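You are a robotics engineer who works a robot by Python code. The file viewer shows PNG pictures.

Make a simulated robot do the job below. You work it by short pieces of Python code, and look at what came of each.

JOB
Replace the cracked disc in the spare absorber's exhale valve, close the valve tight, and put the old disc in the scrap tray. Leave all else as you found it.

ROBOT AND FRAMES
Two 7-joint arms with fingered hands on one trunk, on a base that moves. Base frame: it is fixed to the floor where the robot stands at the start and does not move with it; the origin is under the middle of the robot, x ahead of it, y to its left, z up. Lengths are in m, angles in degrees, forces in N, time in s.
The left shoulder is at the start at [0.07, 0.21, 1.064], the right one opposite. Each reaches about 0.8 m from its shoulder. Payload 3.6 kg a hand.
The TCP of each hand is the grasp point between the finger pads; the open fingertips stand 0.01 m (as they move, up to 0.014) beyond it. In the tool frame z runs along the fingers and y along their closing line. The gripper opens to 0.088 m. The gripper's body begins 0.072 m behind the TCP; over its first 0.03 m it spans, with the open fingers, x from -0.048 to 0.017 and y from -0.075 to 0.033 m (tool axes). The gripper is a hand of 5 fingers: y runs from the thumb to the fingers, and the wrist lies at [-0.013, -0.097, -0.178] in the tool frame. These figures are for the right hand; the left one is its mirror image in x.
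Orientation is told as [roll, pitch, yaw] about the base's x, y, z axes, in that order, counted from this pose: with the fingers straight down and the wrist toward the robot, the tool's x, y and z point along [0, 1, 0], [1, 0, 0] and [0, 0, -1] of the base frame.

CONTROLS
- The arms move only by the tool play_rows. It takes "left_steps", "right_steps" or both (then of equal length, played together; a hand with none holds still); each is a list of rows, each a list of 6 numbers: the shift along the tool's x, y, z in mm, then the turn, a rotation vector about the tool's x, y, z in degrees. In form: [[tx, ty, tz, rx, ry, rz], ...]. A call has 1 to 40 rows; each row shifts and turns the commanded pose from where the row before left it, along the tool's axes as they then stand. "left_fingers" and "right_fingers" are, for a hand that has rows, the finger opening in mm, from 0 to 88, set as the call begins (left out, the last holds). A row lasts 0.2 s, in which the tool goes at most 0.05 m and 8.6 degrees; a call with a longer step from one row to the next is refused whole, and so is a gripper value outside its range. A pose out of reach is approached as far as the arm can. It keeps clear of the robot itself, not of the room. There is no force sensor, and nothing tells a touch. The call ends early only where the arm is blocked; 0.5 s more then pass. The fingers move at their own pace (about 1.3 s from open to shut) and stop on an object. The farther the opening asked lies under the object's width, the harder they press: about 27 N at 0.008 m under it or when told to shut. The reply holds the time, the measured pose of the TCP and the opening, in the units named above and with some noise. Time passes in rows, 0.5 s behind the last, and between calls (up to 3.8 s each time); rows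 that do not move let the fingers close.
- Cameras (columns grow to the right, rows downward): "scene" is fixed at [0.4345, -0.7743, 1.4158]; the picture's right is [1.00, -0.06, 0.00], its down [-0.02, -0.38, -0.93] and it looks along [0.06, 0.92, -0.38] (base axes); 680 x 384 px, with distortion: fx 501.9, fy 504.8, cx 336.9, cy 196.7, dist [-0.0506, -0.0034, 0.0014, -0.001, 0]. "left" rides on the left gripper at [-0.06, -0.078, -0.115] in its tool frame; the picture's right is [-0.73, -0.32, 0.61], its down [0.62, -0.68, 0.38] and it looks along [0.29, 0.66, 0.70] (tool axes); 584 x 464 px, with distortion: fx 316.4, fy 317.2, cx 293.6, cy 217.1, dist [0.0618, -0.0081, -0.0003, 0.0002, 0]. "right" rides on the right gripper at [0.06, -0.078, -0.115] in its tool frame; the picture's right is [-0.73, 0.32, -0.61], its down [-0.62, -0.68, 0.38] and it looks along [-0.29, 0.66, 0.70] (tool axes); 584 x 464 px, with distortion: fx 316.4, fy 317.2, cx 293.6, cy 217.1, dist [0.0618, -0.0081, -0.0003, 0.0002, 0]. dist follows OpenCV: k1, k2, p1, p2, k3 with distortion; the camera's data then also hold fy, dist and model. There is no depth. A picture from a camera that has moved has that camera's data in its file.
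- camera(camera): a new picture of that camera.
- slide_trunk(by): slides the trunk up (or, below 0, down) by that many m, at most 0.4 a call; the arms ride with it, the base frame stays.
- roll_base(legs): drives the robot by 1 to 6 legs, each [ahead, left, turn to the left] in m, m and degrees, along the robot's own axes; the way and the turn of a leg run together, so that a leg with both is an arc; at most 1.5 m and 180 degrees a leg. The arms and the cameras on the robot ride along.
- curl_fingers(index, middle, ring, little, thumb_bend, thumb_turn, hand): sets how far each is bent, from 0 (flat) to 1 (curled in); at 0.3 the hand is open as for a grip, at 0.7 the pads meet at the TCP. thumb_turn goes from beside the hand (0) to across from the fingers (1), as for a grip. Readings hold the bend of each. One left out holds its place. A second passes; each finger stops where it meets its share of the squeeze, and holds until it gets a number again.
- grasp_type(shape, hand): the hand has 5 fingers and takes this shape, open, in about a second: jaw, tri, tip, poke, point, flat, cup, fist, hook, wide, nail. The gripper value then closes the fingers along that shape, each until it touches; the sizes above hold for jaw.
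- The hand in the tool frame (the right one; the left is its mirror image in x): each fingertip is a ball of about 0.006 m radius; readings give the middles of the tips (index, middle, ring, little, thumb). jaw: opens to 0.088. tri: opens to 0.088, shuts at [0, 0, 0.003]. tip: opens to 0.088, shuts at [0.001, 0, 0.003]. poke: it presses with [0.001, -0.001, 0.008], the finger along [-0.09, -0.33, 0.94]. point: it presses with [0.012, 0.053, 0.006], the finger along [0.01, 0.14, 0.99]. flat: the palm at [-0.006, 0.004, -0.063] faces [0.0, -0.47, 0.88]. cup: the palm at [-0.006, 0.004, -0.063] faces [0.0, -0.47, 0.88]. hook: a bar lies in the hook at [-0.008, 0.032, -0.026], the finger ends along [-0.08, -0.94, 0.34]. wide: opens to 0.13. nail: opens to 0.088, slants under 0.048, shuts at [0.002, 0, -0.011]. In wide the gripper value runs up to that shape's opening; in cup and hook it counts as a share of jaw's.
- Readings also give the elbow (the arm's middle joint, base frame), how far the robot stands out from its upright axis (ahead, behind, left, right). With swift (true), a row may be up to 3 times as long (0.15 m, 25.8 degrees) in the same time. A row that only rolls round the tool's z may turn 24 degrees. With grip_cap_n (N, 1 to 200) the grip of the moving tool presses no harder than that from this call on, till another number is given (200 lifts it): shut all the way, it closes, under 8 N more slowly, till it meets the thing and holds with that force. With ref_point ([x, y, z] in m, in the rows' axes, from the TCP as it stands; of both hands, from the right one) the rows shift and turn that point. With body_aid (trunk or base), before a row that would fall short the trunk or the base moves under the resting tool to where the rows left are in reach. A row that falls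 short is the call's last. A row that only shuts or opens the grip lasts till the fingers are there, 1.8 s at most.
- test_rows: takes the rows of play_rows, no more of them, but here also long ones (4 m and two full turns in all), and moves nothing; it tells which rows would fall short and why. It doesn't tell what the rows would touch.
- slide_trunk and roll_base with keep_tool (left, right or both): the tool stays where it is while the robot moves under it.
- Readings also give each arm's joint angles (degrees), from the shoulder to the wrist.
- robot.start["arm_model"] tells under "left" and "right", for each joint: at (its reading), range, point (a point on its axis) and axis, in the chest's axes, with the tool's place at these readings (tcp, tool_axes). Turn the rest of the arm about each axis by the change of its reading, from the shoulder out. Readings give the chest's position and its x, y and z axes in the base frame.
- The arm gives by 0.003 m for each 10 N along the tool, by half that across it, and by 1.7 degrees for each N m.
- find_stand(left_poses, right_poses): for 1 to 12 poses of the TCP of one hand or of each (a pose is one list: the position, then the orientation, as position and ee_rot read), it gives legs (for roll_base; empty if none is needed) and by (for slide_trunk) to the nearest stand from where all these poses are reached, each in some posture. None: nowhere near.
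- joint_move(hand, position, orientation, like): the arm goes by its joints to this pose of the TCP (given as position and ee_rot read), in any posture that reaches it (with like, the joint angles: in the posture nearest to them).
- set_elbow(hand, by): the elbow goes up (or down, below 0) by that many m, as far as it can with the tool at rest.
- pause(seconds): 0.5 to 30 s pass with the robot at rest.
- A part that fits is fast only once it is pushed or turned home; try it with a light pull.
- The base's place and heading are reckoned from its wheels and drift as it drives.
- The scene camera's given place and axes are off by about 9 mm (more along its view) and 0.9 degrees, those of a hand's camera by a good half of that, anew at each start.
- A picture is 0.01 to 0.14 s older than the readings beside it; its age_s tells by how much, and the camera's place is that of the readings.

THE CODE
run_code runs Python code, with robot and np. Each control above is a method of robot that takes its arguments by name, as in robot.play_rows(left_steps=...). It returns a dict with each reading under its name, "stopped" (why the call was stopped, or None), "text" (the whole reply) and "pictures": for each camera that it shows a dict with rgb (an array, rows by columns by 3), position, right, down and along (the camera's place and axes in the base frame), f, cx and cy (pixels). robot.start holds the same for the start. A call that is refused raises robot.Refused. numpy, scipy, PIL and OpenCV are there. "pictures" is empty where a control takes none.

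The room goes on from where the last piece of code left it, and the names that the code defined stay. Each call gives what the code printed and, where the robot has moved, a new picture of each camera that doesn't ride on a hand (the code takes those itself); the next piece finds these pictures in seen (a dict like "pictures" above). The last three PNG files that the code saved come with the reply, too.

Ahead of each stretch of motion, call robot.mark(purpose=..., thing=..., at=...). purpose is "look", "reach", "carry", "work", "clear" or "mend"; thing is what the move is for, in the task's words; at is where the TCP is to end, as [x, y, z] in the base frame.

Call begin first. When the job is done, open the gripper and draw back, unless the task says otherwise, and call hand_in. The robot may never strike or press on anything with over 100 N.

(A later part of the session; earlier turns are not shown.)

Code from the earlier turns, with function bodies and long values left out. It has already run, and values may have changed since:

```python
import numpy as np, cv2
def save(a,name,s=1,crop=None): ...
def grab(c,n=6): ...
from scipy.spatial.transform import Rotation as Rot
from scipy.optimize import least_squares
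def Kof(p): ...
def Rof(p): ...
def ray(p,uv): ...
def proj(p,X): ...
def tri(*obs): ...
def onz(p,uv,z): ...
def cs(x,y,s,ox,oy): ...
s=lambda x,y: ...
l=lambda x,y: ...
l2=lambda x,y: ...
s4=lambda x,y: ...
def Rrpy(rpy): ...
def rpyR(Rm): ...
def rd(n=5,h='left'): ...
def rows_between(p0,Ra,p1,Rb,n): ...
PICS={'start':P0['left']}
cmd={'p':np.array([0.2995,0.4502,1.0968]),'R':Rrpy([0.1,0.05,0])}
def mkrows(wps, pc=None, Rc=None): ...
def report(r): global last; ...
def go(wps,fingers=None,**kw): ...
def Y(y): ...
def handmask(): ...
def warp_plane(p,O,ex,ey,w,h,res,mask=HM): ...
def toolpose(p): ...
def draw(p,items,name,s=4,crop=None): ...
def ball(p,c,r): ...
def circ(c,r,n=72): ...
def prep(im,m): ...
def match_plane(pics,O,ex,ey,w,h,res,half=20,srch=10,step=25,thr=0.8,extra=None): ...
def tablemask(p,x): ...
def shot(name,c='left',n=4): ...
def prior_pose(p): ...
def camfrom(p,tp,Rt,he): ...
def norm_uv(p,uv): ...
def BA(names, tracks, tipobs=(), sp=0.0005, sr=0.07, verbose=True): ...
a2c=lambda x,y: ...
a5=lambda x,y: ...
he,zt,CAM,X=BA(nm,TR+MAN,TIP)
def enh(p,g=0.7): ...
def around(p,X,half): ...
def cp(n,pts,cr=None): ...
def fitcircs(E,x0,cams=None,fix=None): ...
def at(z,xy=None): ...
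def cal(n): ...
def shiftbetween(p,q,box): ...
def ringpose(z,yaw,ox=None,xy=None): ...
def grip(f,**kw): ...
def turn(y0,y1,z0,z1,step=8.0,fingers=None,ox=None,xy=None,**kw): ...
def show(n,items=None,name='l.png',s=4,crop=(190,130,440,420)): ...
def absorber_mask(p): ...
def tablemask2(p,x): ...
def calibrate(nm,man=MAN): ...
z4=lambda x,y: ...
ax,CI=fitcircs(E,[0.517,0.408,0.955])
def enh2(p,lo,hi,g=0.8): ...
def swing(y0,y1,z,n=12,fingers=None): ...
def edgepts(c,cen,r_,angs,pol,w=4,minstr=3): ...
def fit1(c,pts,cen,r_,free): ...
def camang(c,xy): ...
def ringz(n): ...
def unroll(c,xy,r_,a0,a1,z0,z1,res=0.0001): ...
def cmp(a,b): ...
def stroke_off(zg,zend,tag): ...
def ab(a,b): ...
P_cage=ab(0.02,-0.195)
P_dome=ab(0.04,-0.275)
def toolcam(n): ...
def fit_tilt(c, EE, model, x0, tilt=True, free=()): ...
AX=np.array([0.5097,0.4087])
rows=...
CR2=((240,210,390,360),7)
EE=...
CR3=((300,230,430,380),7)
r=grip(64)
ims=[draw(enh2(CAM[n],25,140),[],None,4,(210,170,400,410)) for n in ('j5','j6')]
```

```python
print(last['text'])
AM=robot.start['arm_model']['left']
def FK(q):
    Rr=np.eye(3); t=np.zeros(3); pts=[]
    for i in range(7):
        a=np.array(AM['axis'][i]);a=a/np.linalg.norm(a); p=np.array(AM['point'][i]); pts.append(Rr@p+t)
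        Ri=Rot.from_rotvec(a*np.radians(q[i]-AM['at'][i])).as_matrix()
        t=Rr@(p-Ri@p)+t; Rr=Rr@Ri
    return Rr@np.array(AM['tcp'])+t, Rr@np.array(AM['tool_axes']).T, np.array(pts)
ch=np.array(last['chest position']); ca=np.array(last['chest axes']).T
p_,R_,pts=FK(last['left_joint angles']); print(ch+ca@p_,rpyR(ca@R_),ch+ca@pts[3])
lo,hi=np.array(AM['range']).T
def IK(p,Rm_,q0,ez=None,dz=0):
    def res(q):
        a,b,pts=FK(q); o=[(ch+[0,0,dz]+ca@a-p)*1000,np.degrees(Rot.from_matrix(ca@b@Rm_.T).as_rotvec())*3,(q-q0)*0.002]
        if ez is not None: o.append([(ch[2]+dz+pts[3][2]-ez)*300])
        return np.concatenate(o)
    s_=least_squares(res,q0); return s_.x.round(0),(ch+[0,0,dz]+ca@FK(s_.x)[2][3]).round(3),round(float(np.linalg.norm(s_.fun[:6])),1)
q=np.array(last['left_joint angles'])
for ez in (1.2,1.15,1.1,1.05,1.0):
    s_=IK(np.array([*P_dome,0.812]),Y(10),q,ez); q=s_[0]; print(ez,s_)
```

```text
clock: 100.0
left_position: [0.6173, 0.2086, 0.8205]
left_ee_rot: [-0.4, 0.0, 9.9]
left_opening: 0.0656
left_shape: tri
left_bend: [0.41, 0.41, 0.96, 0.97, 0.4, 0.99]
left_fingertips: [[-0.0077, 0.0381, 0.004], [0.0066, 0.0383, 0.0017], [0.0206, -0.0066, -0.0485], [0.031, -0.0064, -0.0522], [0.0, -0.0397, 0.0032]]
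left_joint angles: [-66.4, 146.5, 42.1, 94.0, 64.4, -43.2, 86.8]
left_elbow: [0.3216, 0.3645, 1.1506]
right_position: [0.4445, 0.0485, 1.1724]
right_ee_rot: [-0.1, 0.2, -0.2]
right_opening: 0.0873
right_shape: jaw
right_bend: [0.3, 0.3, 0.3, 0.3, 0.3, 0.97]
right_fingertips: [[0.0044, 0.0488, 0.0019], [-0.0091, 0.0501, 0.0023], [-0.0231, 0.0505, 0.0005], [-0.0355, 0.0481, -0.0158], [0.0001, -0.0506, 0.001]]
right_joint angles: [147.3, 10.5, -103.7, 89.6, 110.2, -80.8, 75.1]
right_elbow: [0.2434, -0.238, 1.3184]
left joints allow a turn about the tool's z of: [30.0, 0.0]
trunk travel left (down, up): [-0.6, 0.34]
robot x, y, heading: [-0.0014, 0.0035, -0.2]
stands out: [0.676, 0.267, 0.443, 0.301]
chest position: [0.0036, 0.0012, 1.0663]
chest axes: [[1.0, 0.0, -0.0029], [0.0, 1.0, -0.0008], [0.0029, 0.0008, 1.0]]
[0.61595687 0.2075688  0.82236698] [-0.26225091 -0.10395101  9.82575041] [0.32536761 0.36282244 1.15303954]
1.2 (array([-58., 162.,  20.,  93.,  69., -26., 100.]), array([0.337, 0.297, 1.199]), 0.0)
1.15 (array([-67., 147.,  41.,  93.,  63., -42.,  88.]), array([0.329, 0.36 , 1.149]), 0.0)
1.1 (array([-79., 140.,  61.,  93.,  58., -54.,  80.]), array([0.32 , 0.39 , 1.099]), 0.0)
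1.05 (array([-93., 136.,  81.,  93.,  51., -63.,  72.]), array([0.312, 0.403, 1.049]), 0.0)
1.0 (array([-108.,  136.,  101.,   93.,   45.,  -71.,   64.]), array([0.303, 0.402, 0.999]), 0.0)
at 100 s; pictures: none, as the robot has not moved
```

```python
def margin(p,Rm_,dz=0,q0=np.array([-30,130,25,105,80,-50,60.])):
    def res(q):
        a,b,pts=FK(q); m=np.minimum(q-lo,hi-q)
        return np.concatenate([(ch+[0,0,dz]+ca@a-p)*1000,np.degrees(Rot.from_matrix(ca@b@Rm_.T).as_rotvec())*3,np.exp(-np.clip(m,-20,60)/6)*0.3])
    s_=least_squares(res,q0,max_nfev=60); q=s_.x
    return round(float(np.minimum(q-lo,hi-q).min())) if np.linalg.norm(s_.fun[:6])<3 else -99,q.round(0)
T={'dome':[*P_dome,0.812],'cage':[*P_cage,0.815],'cage2':[0.545,0.27,0.815],'scrap':[0.555,0.115,0.815],'new':[0.395,0.76,0.812],'valve':[*AX,0.955]}
for k,p in T.items():
    for dz in (0,-0.08):
        print(k,dz,{y:margin(np.array(p),Y(y),dz)[0] for y in (-60,-40,-20,0,20,40,60)})
```

```text
dome 0 {-60: -5, -40: 0, -20: 1, 0: 0, 20: -2, 40: -6, 60: -11}
dome -0.08 {-60: 3, -40: 6, -20: 7, 0: 5, 20: 2, 40: -2, 60: -8}
cage 0 {-60: 5, -40: 9, -20: 10, 0: 10, 20: 7, 40: 4, 60: 0}
cage -0.08 {-60: 10, -40: 16, -20: 18, 0: 17, 20: 14, 40: 9, 60: 2}
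cage2 0 {-60: 9, -40: 12, -20: 13, 0: 12, 20: 9, 40: 5, 60: 1}
cage2 -0.08 {-60: 14, -40: 20, -20: 21, 0: 20, 20: 16, 40: 10, 60: 2}
scrap 0 {-60: 0, -40: 1, -20: 0, 0: -3, 20: -7, 40: -11, 60: -16}
scrap -0.08 {-60: 4, -40: 6, -20: 4, 0: 1, 20: -3, 40: -9, 60: -15}
new 0 {-60: -99, -40: -99, -20: -99, 0: -99, 20: 35, 40: 11, 60: 24}
new -0.08 {-60: -99, -40: -99, -20: -99, 0: -99, 20: 31, 40: 24, 60: 40}
valve 0 {-60: 16, -40: 29, -20: 36, 0: 35, 20: 30, 40: 22, 60: 14}
valve -0.08 {-60: 8, -40: 20, -20: 29, 0: 29, 20: 24, 40: 17, 60: 9}
at 100 s; pictures: none, as the robot has not moved
```

```python
P_cage=np.array([0.560,0.277])
r=go([([*P_dome,0.86],Y(10),3)])
shot('j7'); cal('j7')
e=(np.array(r['left_position'])+toolpose(PICS['j7'])[0])/2-cmd['p']; print(e)
if abs(e[2])>0.003: cmd['p']=cmd['p']+np.array([0,0,e[2]+0.0008])
robot.mark(purpose='reach',thing='cage of the exhale valve',at=at(0.969).tolist())
r=go([([0.595,0.24,0.93],Y(8),2),([0.55,0.33,1.0],Y(6),3),(at(1.005),Y(5),3)],fingers=60)
shot('k0'); show('k0',items=[(circ([*ax,CI['cage_top'][0]],CI['cage_top'][1]),(0,255,0))],s=6,crop=(270,210,440,380))
```

```text
t 101.2 stop None pos [0.6171 0.2087 0.8669] rot [-0.4, -0.1, 9.9] err mm [ 0.3 -0.2  6.9] deg [-0.38 -0.17 -0.1 ] open 0.0656
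   joints [-60.4, 145.3, 42.9, 95.5, 71.5, -45.7, 80.8] bend [0.41, 0.41, 0.95, 0.96, 0.4, 0.99]
[-0.00052629  0.00022932  0.00706547]
t 103.5 stop None pos [0.5086 0.4113 1.0039] rot [-0.3, 0.0, 5.0] err mm [-1.1  2.6 -1.1] deg [-0.3  -0.03  0.  ] open 0.0608
   joints [-25.3, 105.3, 36.7, 104.4, 87.6, -64.0, 31.6] bend [0.43, 0.43, 0.95, 0.96, 0.43, 0.99]
k0 tool [0.5087 0.4107 1.0034] [-0.18  0.08  5.02]
at 104 s; pictures: scene, l.png
```

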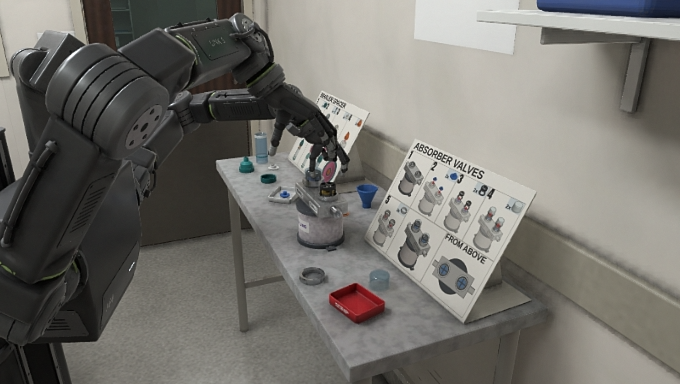

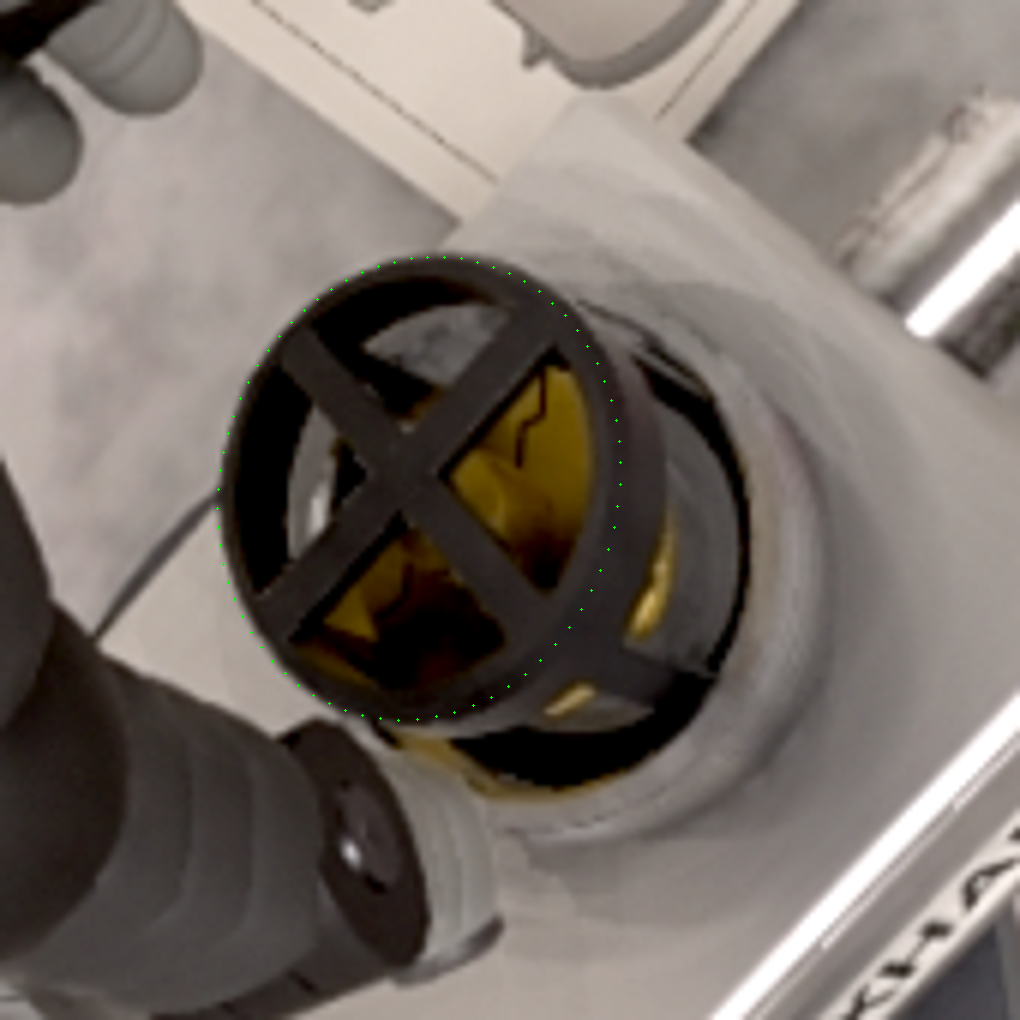

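```python
o=np.array([0.0008,-0.0012])
r=go([(at(0.978,AX+o),Y(5),2),(at(0.9685,AX+o),Y(5),2)],fingers=58)
print(r['left_fingertips'])
shot('k1'); c=cal('k1')
def cagefit(n,cen):
    c=CAM[n]; a0=camang(c,cen[:2])
    pc=edgepts(c,cen,0.0207,a0+np.arange(105,200,4),1,w=5,minstr=3)
    pc2=edgepts(c,cen,0.0207,a0+np.arange(10,85,4),1,w=3,minstr=1)
    return fit1(c,pc,cen,0.0207,'xy'),pc
f,pc=cagefit('k1',[*ax,0.9704]); print(f)
show('k1',items=[(circ([*ax,CI['cage_top'][0]],CI['cage_top'][1]),(0,255,0))],s=6,crop=(240,190,420,380));
```

```text
t 104.8 stop None pos [0.5094 0.4095 0.9668] rot [-0.2, 0.0, 5.1] err mm [-1.1  2.  -1.7] deg [-0.2  -0.02  0.1 ] open 0.0595
   joints [-27.6, 103.6, 34.1, 106.9, 83.4, -60.1, 34.2] bend [0.43, 0.44, 0.95, 0.96, 0.43, 0.99]
[[-0.0064, 0.0343, 0.0043], [0.0069, 0.0353, 0.0025], [0.0212, -0.006, -0.046], [0.0313, -0.007, -0.0504], [-0.0003, -0.0363, 0.0028]]
(array([0.5109, 0.4089, 0.9704, 0.0207]), 0.06, 24)
k1 tool [0.5095 0.4091 0.9676] [-0.08  0.1   5.1 ]
at 105 s; pictures: scene, l.png
```

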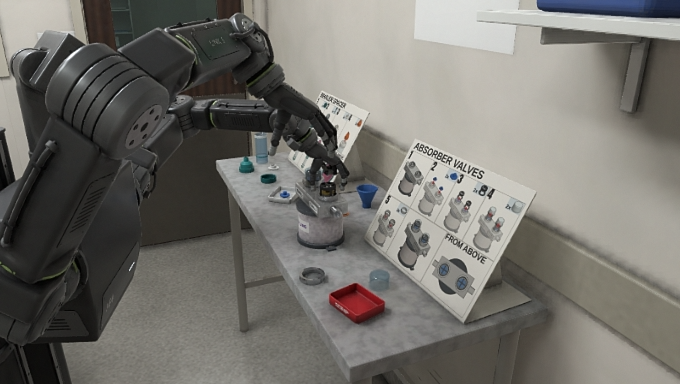

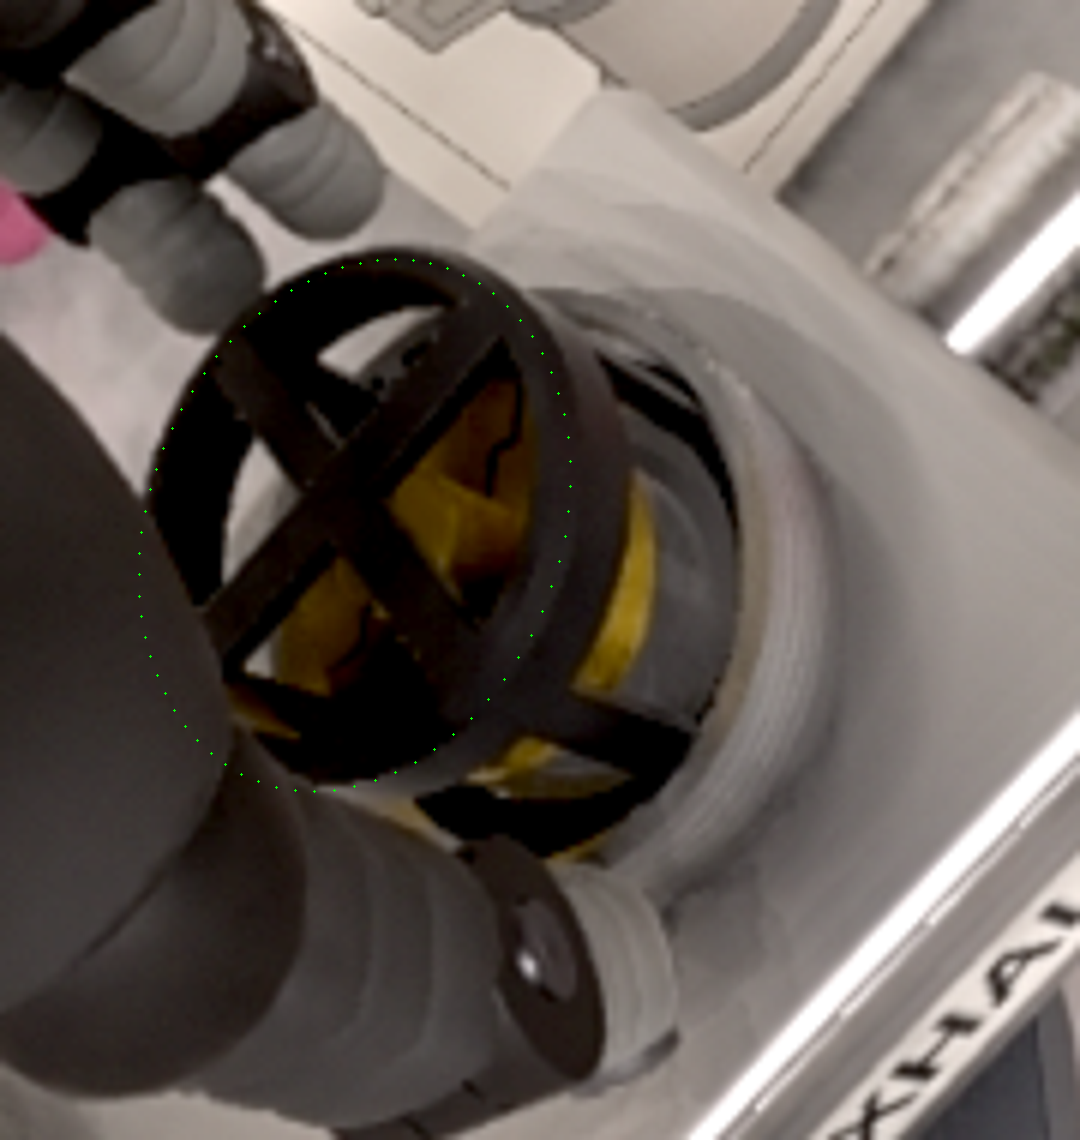

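```python
p=cmd['p']+np.array([0.0012,-0.0003,0.003])
r=go([(p,Y(5),1)],fingers=50)
r=grip(0,grip_cap_n=8)
shot('k2')
show('k2',items=[(circ([*ax,CI['cage_top'][0]],CI['cage_top'][1]),(0,255,0))],s=6,crop=(240,190,420,380));
save(grab('scene')['rgb'],'s.png',10,(280,135,380,230))
```

```text
t 105.6 stop None pos [0.5096 0.4093 0.97  ] rot [-0.2, 0.0, 5.0] err mm [-2.1  2.1 -1.5] deg [-0.2  -0.02  0.  ] open 0.0483
   joints [-27.5, 104.0, 34.3, 106.4, 83.9, -60.2, 33.9] bend [0.47, 0.49, 0.96, 0.97, 0.47, 1.0]
t 106.9 stop None pos [0.5096 0.4094 0.9701] rot [-0.2, 0.0, 5.1] err mm [-2.1  2.2 -1.4] deg [-0.2  -0.02  0.1 ] open 0.0356
   joints [-27.5, 104.0, 34.3, 106.5, 83.9, -60.2, 33.9] bend [0.54, 0.55, 0.97, 0.99, 0.54, 1.0]
   tips [[-0.0073, 0.0239, 0.002], [0.0078, 0.023, 0.0028], [0.0211, -0.0067, -0.0484], [0.0296, -0.0072, -0.0543], [0.0, -0.0246, 0.0038]]
k2 tool [0.5096 0.4098 0.9704] [-0.09  0.09  5.05]
at 107 s; pictures: scene, l.png, s.png
```

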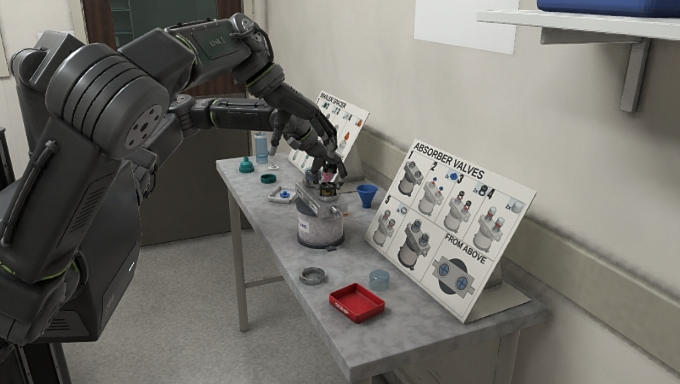

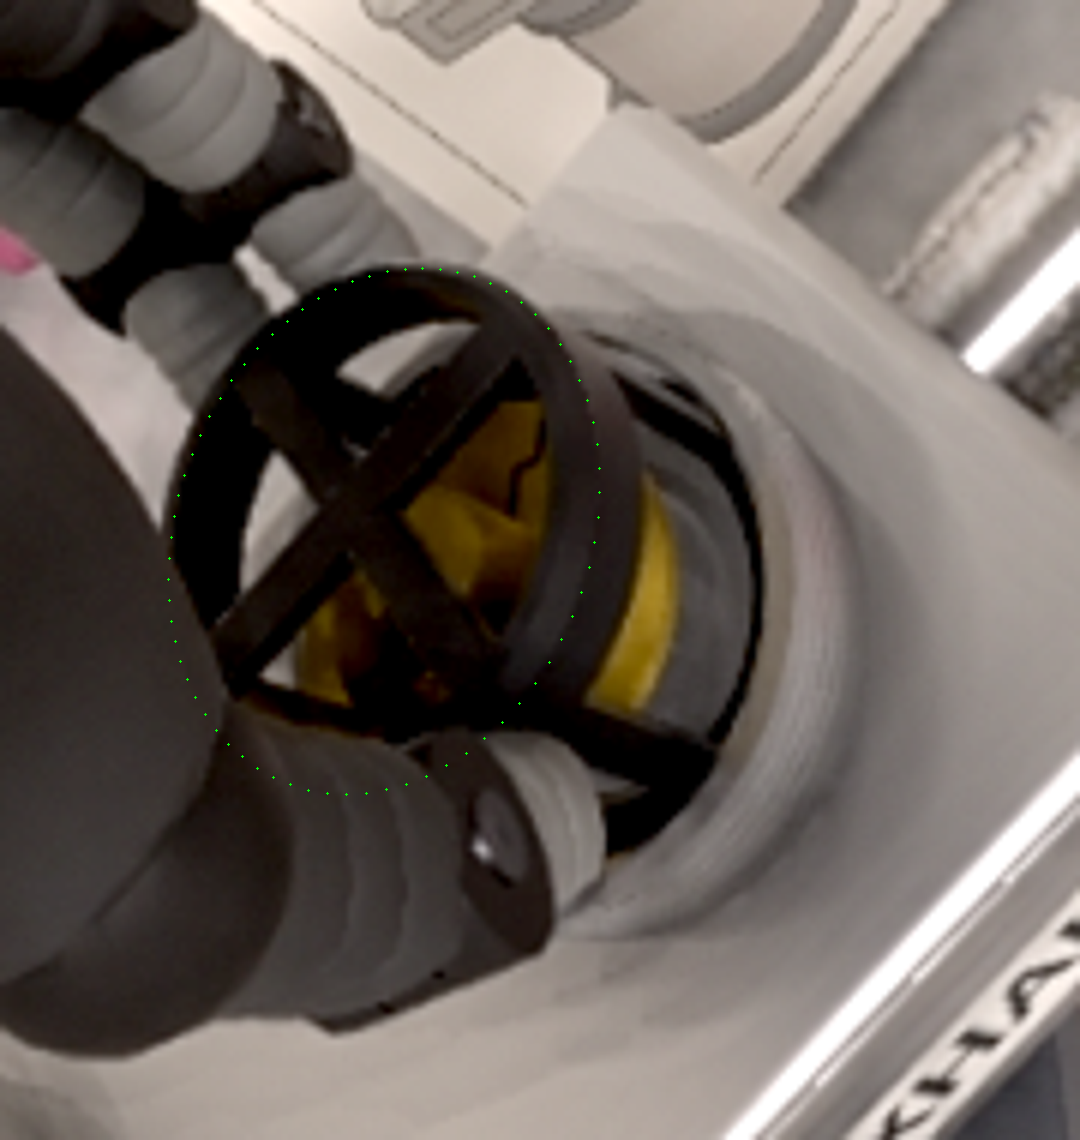

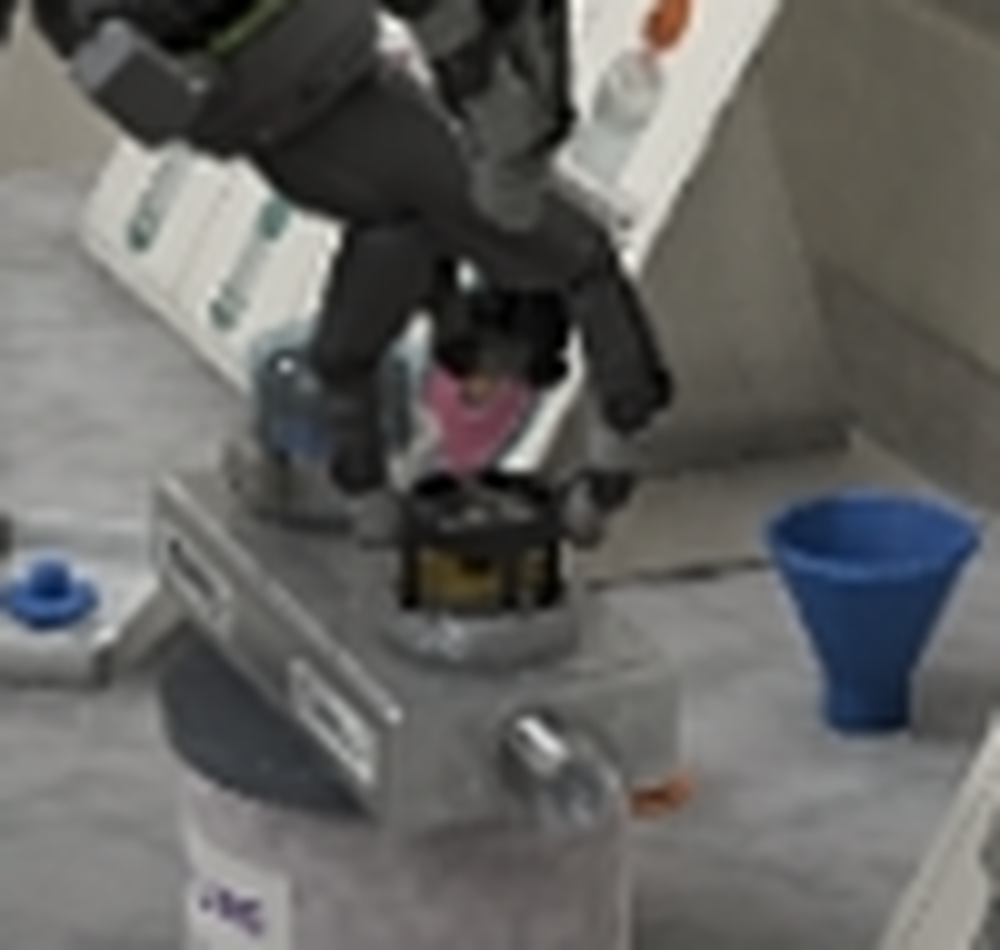

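```python
robot.mark(purpose='carry',thing='cage of the exhale valve',at=[*P_cage.tolist(),0.828])
CAGE_SEAT=(cmd['p'].copy(),CAM['k2']['tool'][0].copy())
p=cmd['p'].copy()+np.array([-0.001,0.0005,0])
r=go([(p+[0,0,0.012],Y(5),3),(p+[0,0,0.03],Y(5),3),(p+[0,0,0.045],Y(5),2)])
shot('k3'); show('k3',items=[],s=5,crop=(240,200,440,400))
save(grab('scene')['rgb'],'s.png',10,(280,135,380,230))
```

```text
t 109.0 stop None pos [0.5112 0.4085 1.0145] rot [-0.2, 0.0, 5.1] err mm [ 0.5  0.8 -2. ] deg [-0.2  -0.02  0.1 ] open 0.0346
   joints [-26.8, 105.6, 39.7, 103.8, 88.0, -65.6, 31.4] bend [0.54, 0.56, 1.0, 1.0, 0.54, 1.0]
k3 tool [0.5103 0.4087 1.014 ] [-0.17  0.07  5.08]
at 109 s; pictures: scene, l.png, s.png
```

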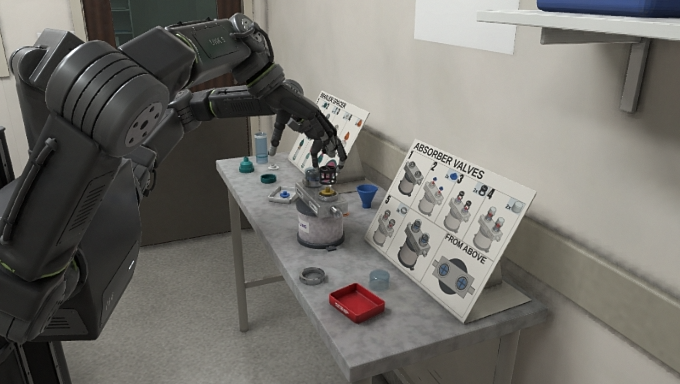

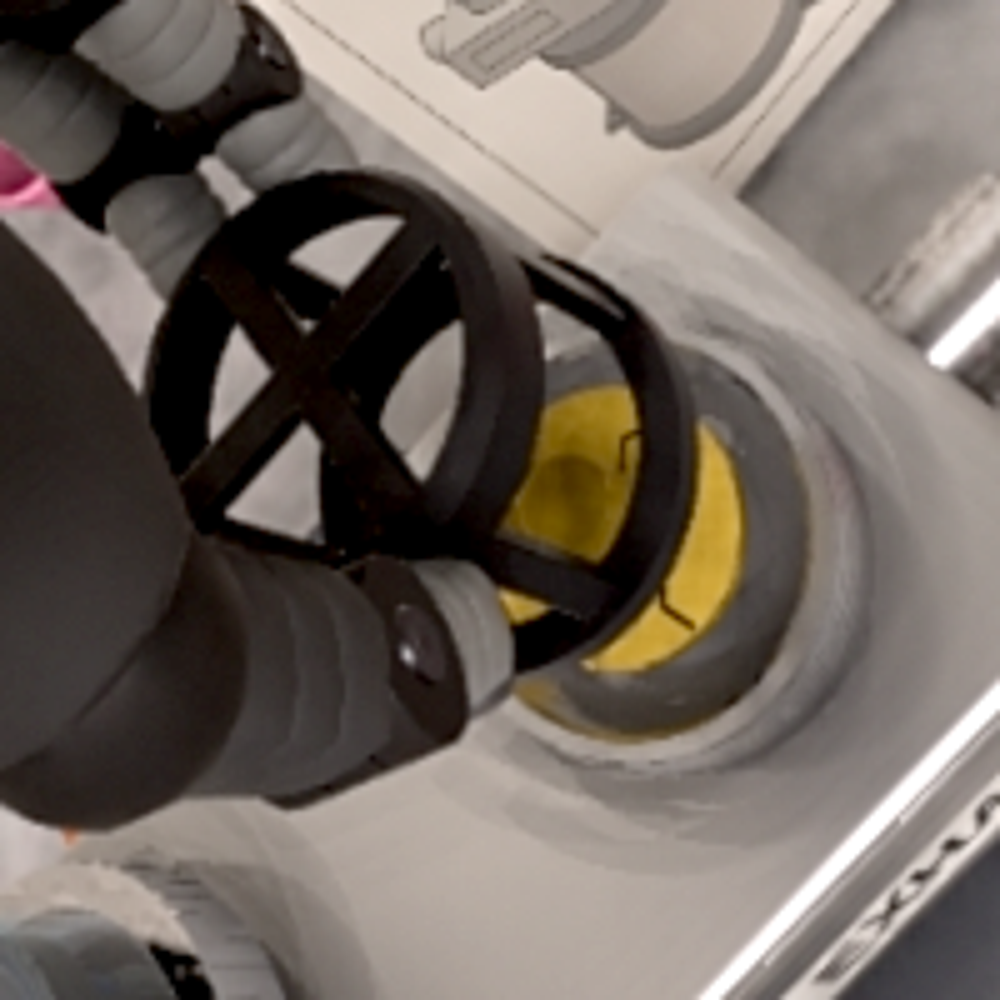

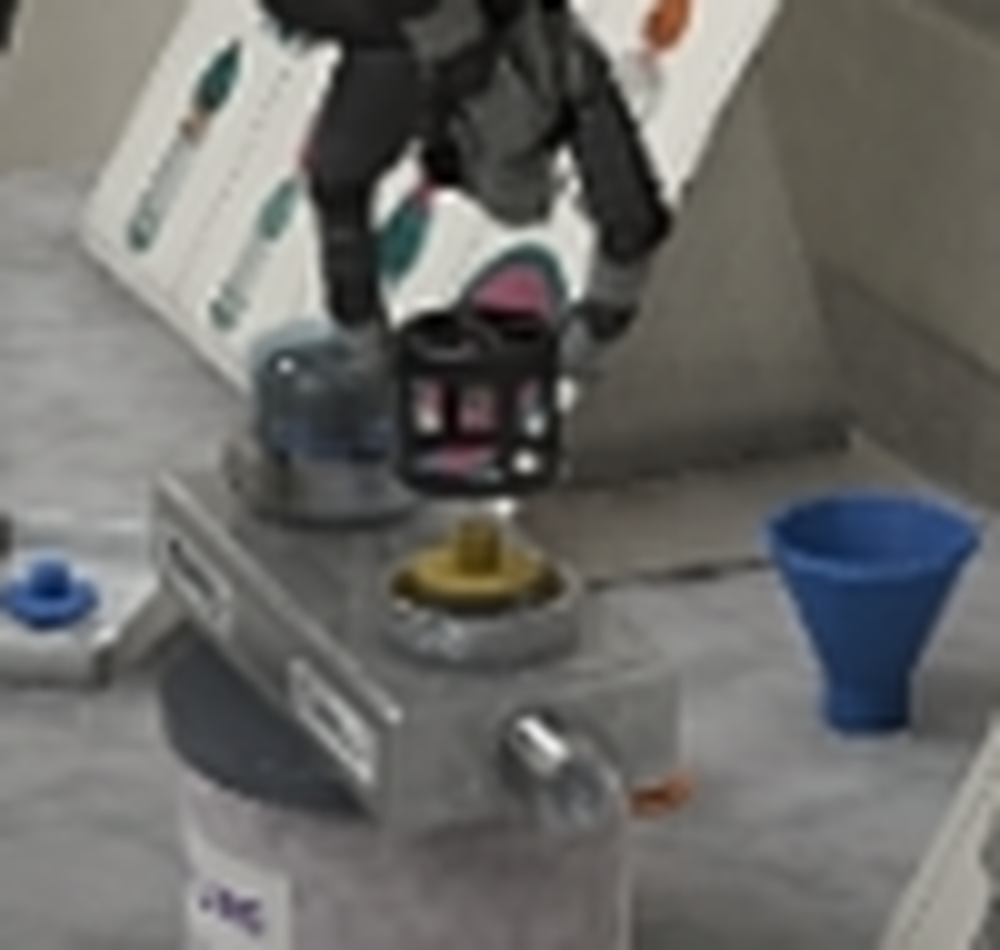

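```python
wps=[([0.53,0.35,1.005],Y(5),2),([0.555,0.285,0.94],Y(5),3),([*P_cage,0.88],Y(5),2),([*P_cage,0.845],Y(5),2)]
rows,_,_=mkrows(wps+[([*P_cage,0.82],Y(5),2)])
t=robot.test_rows(left_steps=rows)['text']; print(t)
if t.startswith('every'):
    r=go(wps); shot('k4'); cal('k4'); print(r['left_fingertips'])
    draw(enh2(CAM['k4'],5,130,0.7),[],'l.png',CR2[1],CR2[0]); save(PICS['k4']['rgb'],'l3.png',1.5)
```

```text
every row is in reach
left fingertips at the last pose, as now bent (base frame): [[0.583, 0.272, 0.816], [0.58, 0.287, 0.816], [0.552, 0.299, 0.874], [0.552, 0.309, 0.879], [0.534, 0.275, 0.816]]
t 111.4 stop None pos [0.5584 0.2789 0.8429] rot [-0.2, 0.0, 5.0] err mm [-1.6  1.9 -2.1] deg [-0.2  -0.02  0.  ] open 0.0341
   joints [-54.6, 129.6, 34.8, 108.5, 61.5, -41.1, 77.1] bend [0.54, 0.56, 1.0, 1.0, 0.54, 1.0]
[[-0.0082, 0.0223, 0.0028], [0.0073, 0.0226, 0.0024], [0.0208, -0.0045, -0.0551], [0.0312, -0.0041, -0.0606], [-0.0013, -0.0252, 0.003]]
at 111 s; pictures: scene, l.png, l3.png
```

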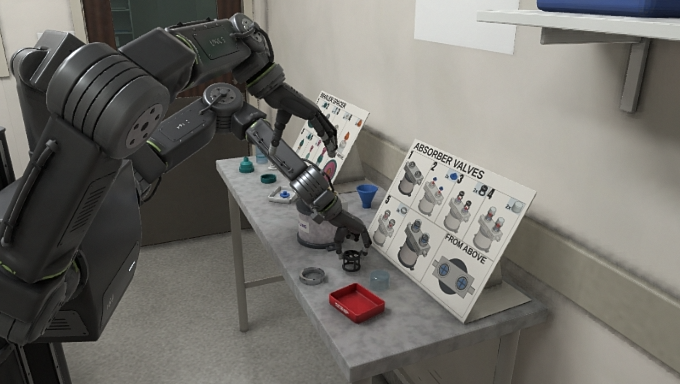

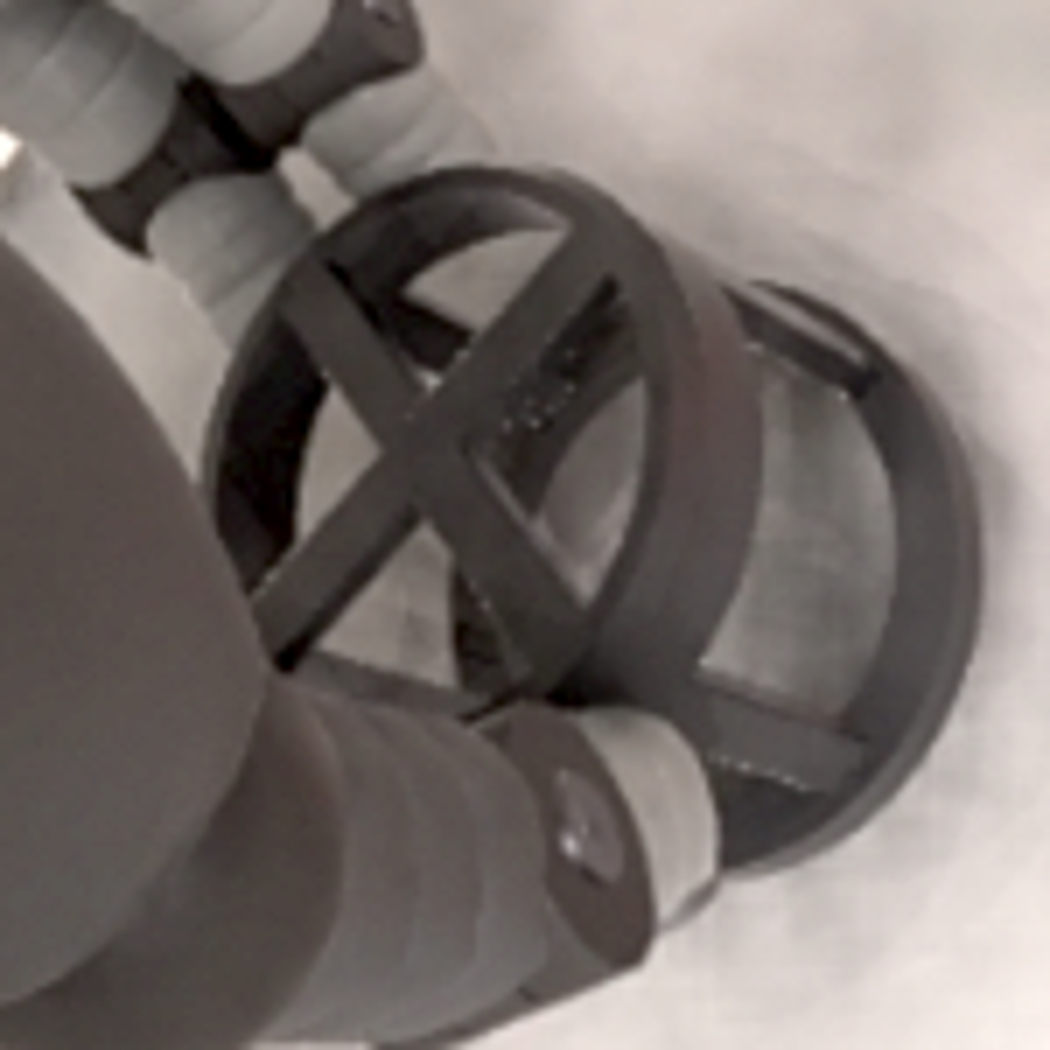

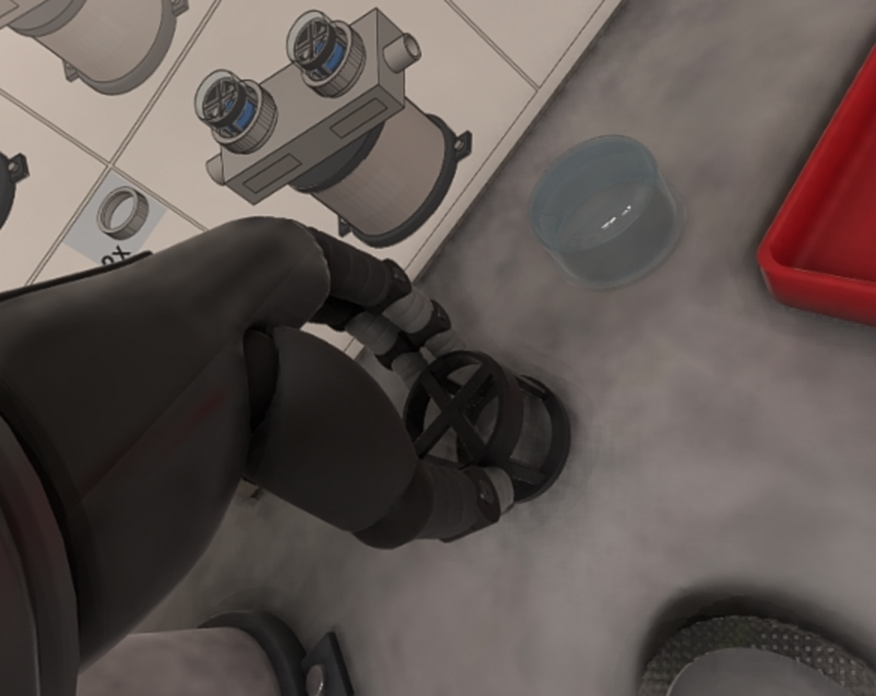

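```python
EE={'top':cp('k4',[(205,480),(232,360),(310,240),(400,183),(480,166),(560,172),(640,220),(690,320),(700,400),(680,510)],CR2),
    'bot':cp('k4',[(860,335),(930,410),(975,510),(985,600),(962,700),(900,795),(830,850),(760,878)],CR2),
    'band':cp('k4',[(745,345),(764,430),(755,530),(720,625)],CR2),
    'bi':cp('k4',[(450,570),(455,660),(545,490),(590,415),(635,378)],CR2)}
x=fit_tilt(toolcam('k4'),EE,{'top':(0,0.0207),'bot':(-0.03,0.0207),'band':(-0.007,0.0207),'bi':(-0.03,0.017)},[0,0,0.0],tilt=False,free=[('bot',0),('band',0),('bi',1)])
EE.pop('bi')
x=fit_tilt(toolcam('k4'),EE,{'top':(0,0.0207),'bot':(-0.03,0.0207),'band':(-0.007,0.0207)},[0,0,0.0],tilt=False,free=[('bot',0),('band',0)])
x=fit_tilt(toolcam('k4'),EE,{'top':(0,0.0207),'bot':(-0.03,0.0207),'band':(-0.007,0.0207)},[0,0,0.0],tilt=True,free=[('bot',0),('band',0)])
x=fit_tilt(toolcam('k4'),EE,{'top':(0,0.0207),'bot':(-0.03,0.0207),'band':(-0.007,0.0207)},[0,0,0.0],tilt=False,free=[('bot',0),('band',0),('bot',1)])
```

```text
centre [-0.0015 -0.0024  0.0027] tilt [-0.  0.] free [-0.0401 -0.007   0.0149] rms 1.45
centre [-0.0003 -0.0019  0.0014] tilt [-0.  0.] free [-0.0414 -0.0076] rms 0.47
centre [-0.0028 -0.0031  0.0047] tilt [-2.3  1.6] free [-0.0362 -0.007 ] rms 0.3
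centre [ 0.0005 -0.0014  0.0003] tilt [0. 0.] free [-0.0386 -0.0081  0.0222] rms 0.24
at 111 s; pictures: none, as the robot has not moved
```

```python
sc=grab('scene',10); rr=grab('right')
save(enh2(sc,10,170)['rgb'],'s.png',20,(328,232,378,282)); save(rr['rgb'],'r.png',4,(0,60,180,300))
```

```text
at 111 s; pictures: s.png, r.png
```

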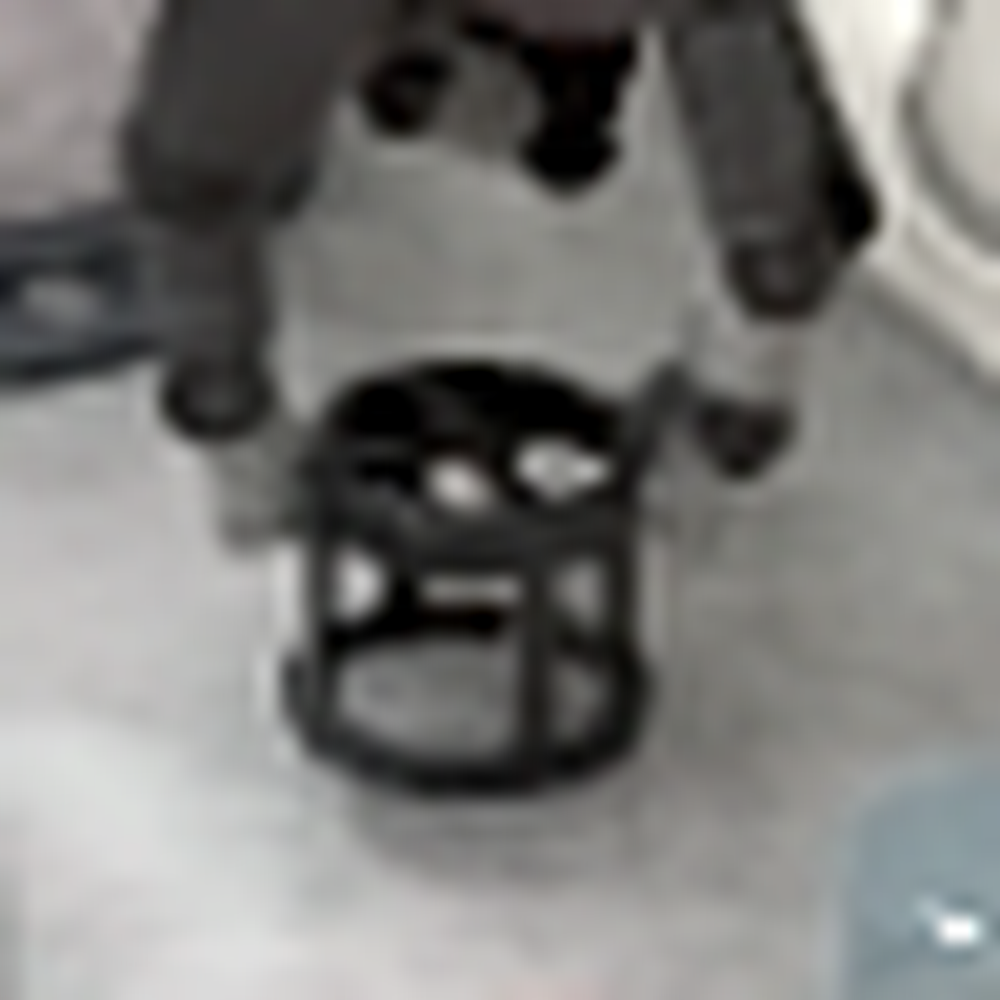

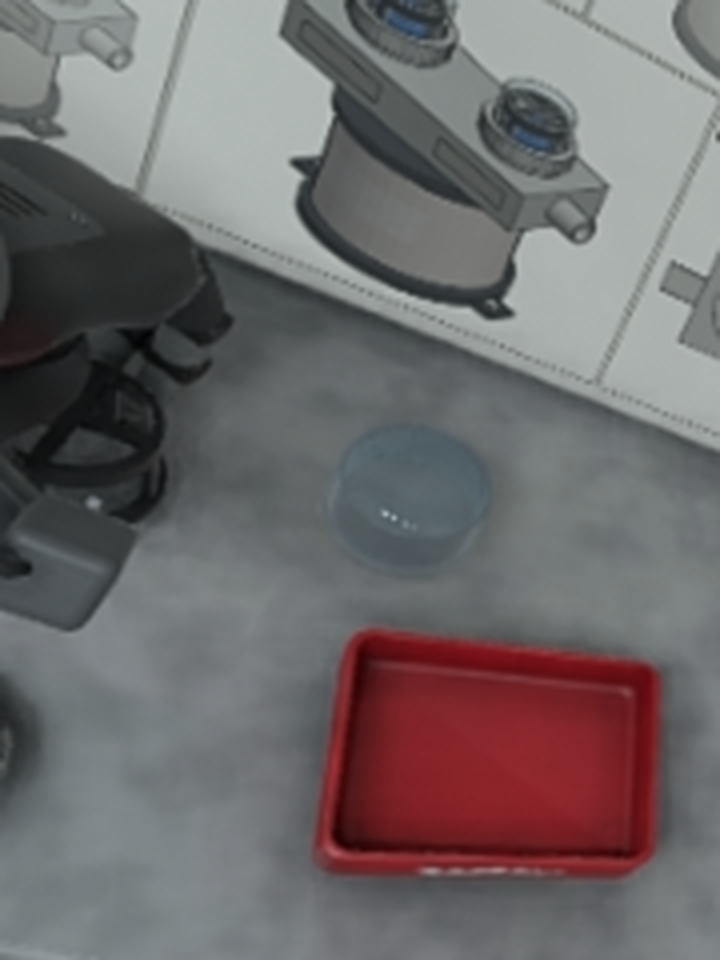

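```python
r=go([([*P_cage,0.838],Y(5),2),([*P_cage,0.835],Y(5),2)])
shot('k5'); cal('k5'); print(CAM['k5']['tool'][0], r['left_fingertips'])
print(shiftbetween(PICS['k4'],PICS['k5'],(290,235,345,300)),shiftbetween(PICS['k4'],PICS['k5'],(350,255,385,335)))
sc=grab('scene',10)
save(enh2(sc,10,170)['rgb'],'s.png',16,(328,232,378,282))
draw(enh2(CAM['k5'],5,130,0.7),[],'l.png',CR2[1],CR2[0]);
```

```text
t 112.5 stop None pos [0.5578 0.2779 0.8338] rot [-0.2, 0.0, 5.0] err mm [-2.2  0.9 -1.2] deg [-0.2  -0.02  0.  ] open 0.0341
   joints [-56.0, 129.8, 34.8, 108.3, 59.7, -40.7, 78.6] bend [0.54, 0.56, 1.0, 1.0, 0.54, 1.0]
[0.55754744 0.27829595 0.83443506] [[-0.0082, 0.0223, 0.0028], [0.0073, 0.0226, 0.0024], [0.0208, -0.0045, -0.0551], [0.0312, -0.0041, -0.0606], [-0.0013, -0.0252, 0.003]]
(array([0.22, 0.24], dtype=float32), 0.913) (array([0.11, 0.75], dtype=float32), 0.971)
at 113 s; pictures: scene, s.png, l.png
```

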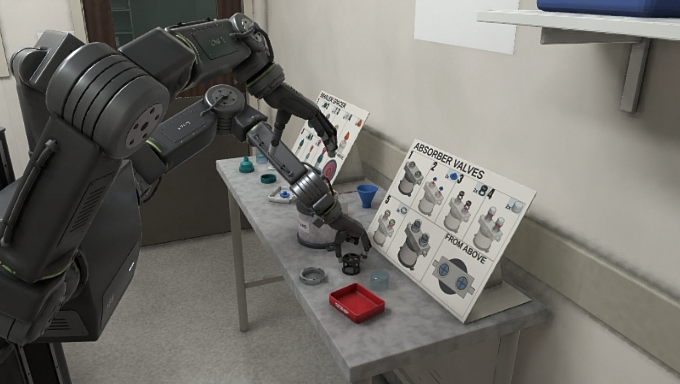

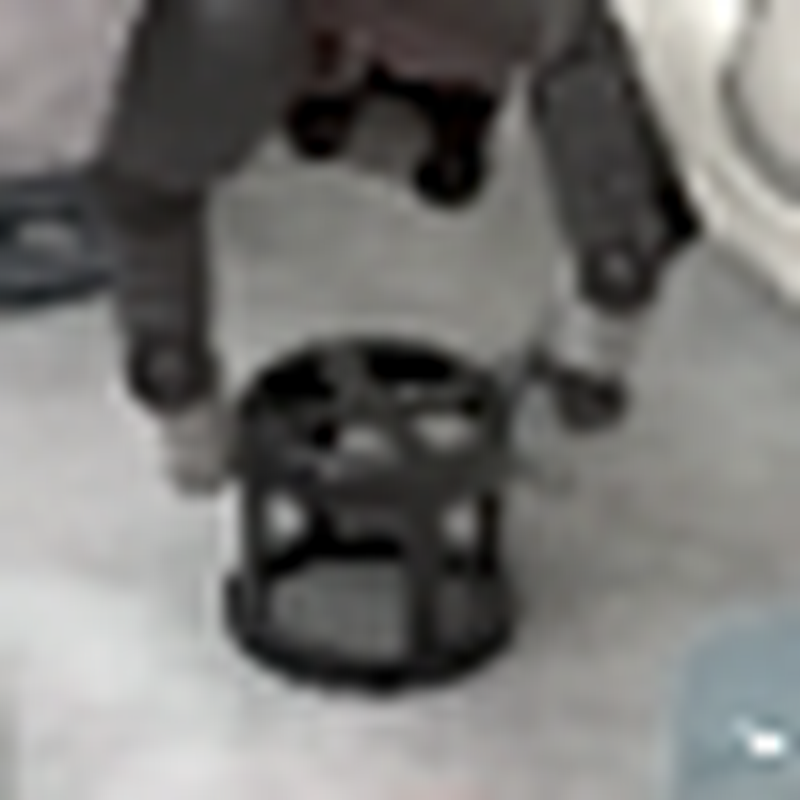

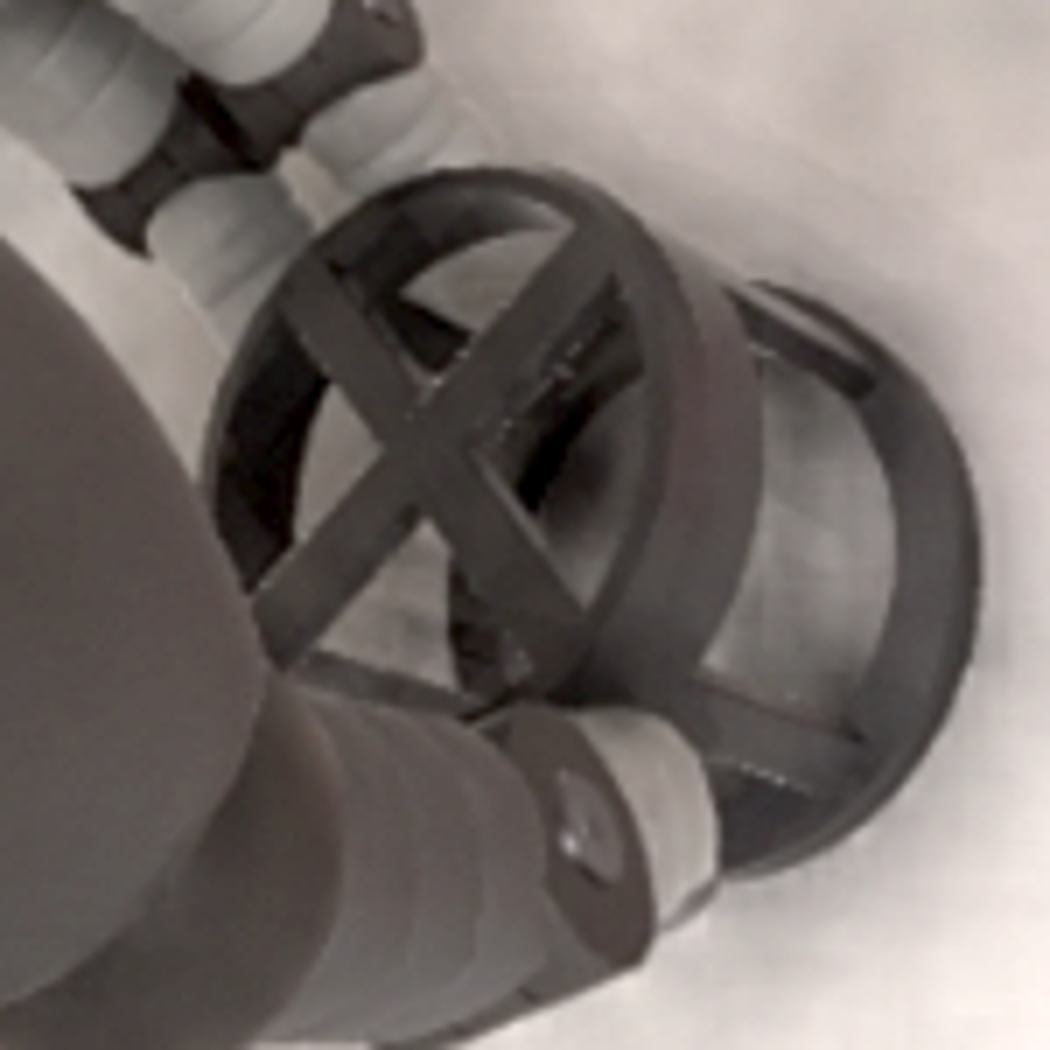

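```python
robot.mark(purpose='clear',thing='cage of the exhale valve',at=[*P_cage.tolist(),0.87])
r=grip(56)
shot('k6'); cal('k6')
print(shiftbetween(PICS['k5'],PICS['k6'],(290,245,345,300)),shiftbetween(PICS['k5'],PICS['k6'],(350,255,385,325)))
CAGE_TAB=(cmd['p'].copy(),CAM['k6']['tool'][0].copy())
robot.mark(purpose='reach',thing='cracked disc',at=at(0.96).tolist())
r=go([([*P_cage,0.865],Y(5),2),([0.553,0.29,0.94],Y(3),2),([0.53,0.35,0.995],Y(0),2),(at(0.995),Y(0),3)])
shot('m0'); show('m0',items=[],s=7,crop=(280,220,420,360))
save(enh2(grab('scene',10),10,200)['rgb'],'s.png',20,(303,170,353,215))
```

```text
t 114.2 stop None pos [0.5578 0.2779 0.8333] rot [-0.2, 0.0, 5.1] err mm [-2.2  0.9 -1.7] deg [-0.2  -0.02  0.1 ] open 0.0559
   joints [-56.1, 129.8, 34.8, 108.3, 59.7, -40.7, 78.7] bend [0.45, 0.45, 0.95, 0.97, 0.44, 0.99]
   tips [[-0.0077, 0.0331, 0.0024], [0.0068, 0.034, 0.0022], [0.0208, -0.0059, -0.0468], [0.0308, -0.0059, -0.0535], [-0.0003, -0.0357, 0.0027]]
(array([ 0.1 , -0.18], dtype=float32), 0.953) (array([-0.64,  0.58], dtype=float32), 0.996)
t 116.7 stop None pos [0.5086 0.4097 0.9936] rot [-0.4, -0.3, 0.1] err mm [-1.1  1.  -1.4] deg [-0.4 -0.3  0.1] open 0.0562
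   joints [-21.2, 105.4, 30.1, 104.3, 91.1, -59.6, 25.4] bend [0.45, 0.45, 0.95, 0.96, 0.44, 0.99]
m0 tool [0.5088 0.4099 0.9935] [-0.36 -0.17  0.1 ]
at 117 s; pictures: scene, l.png, s.png
```

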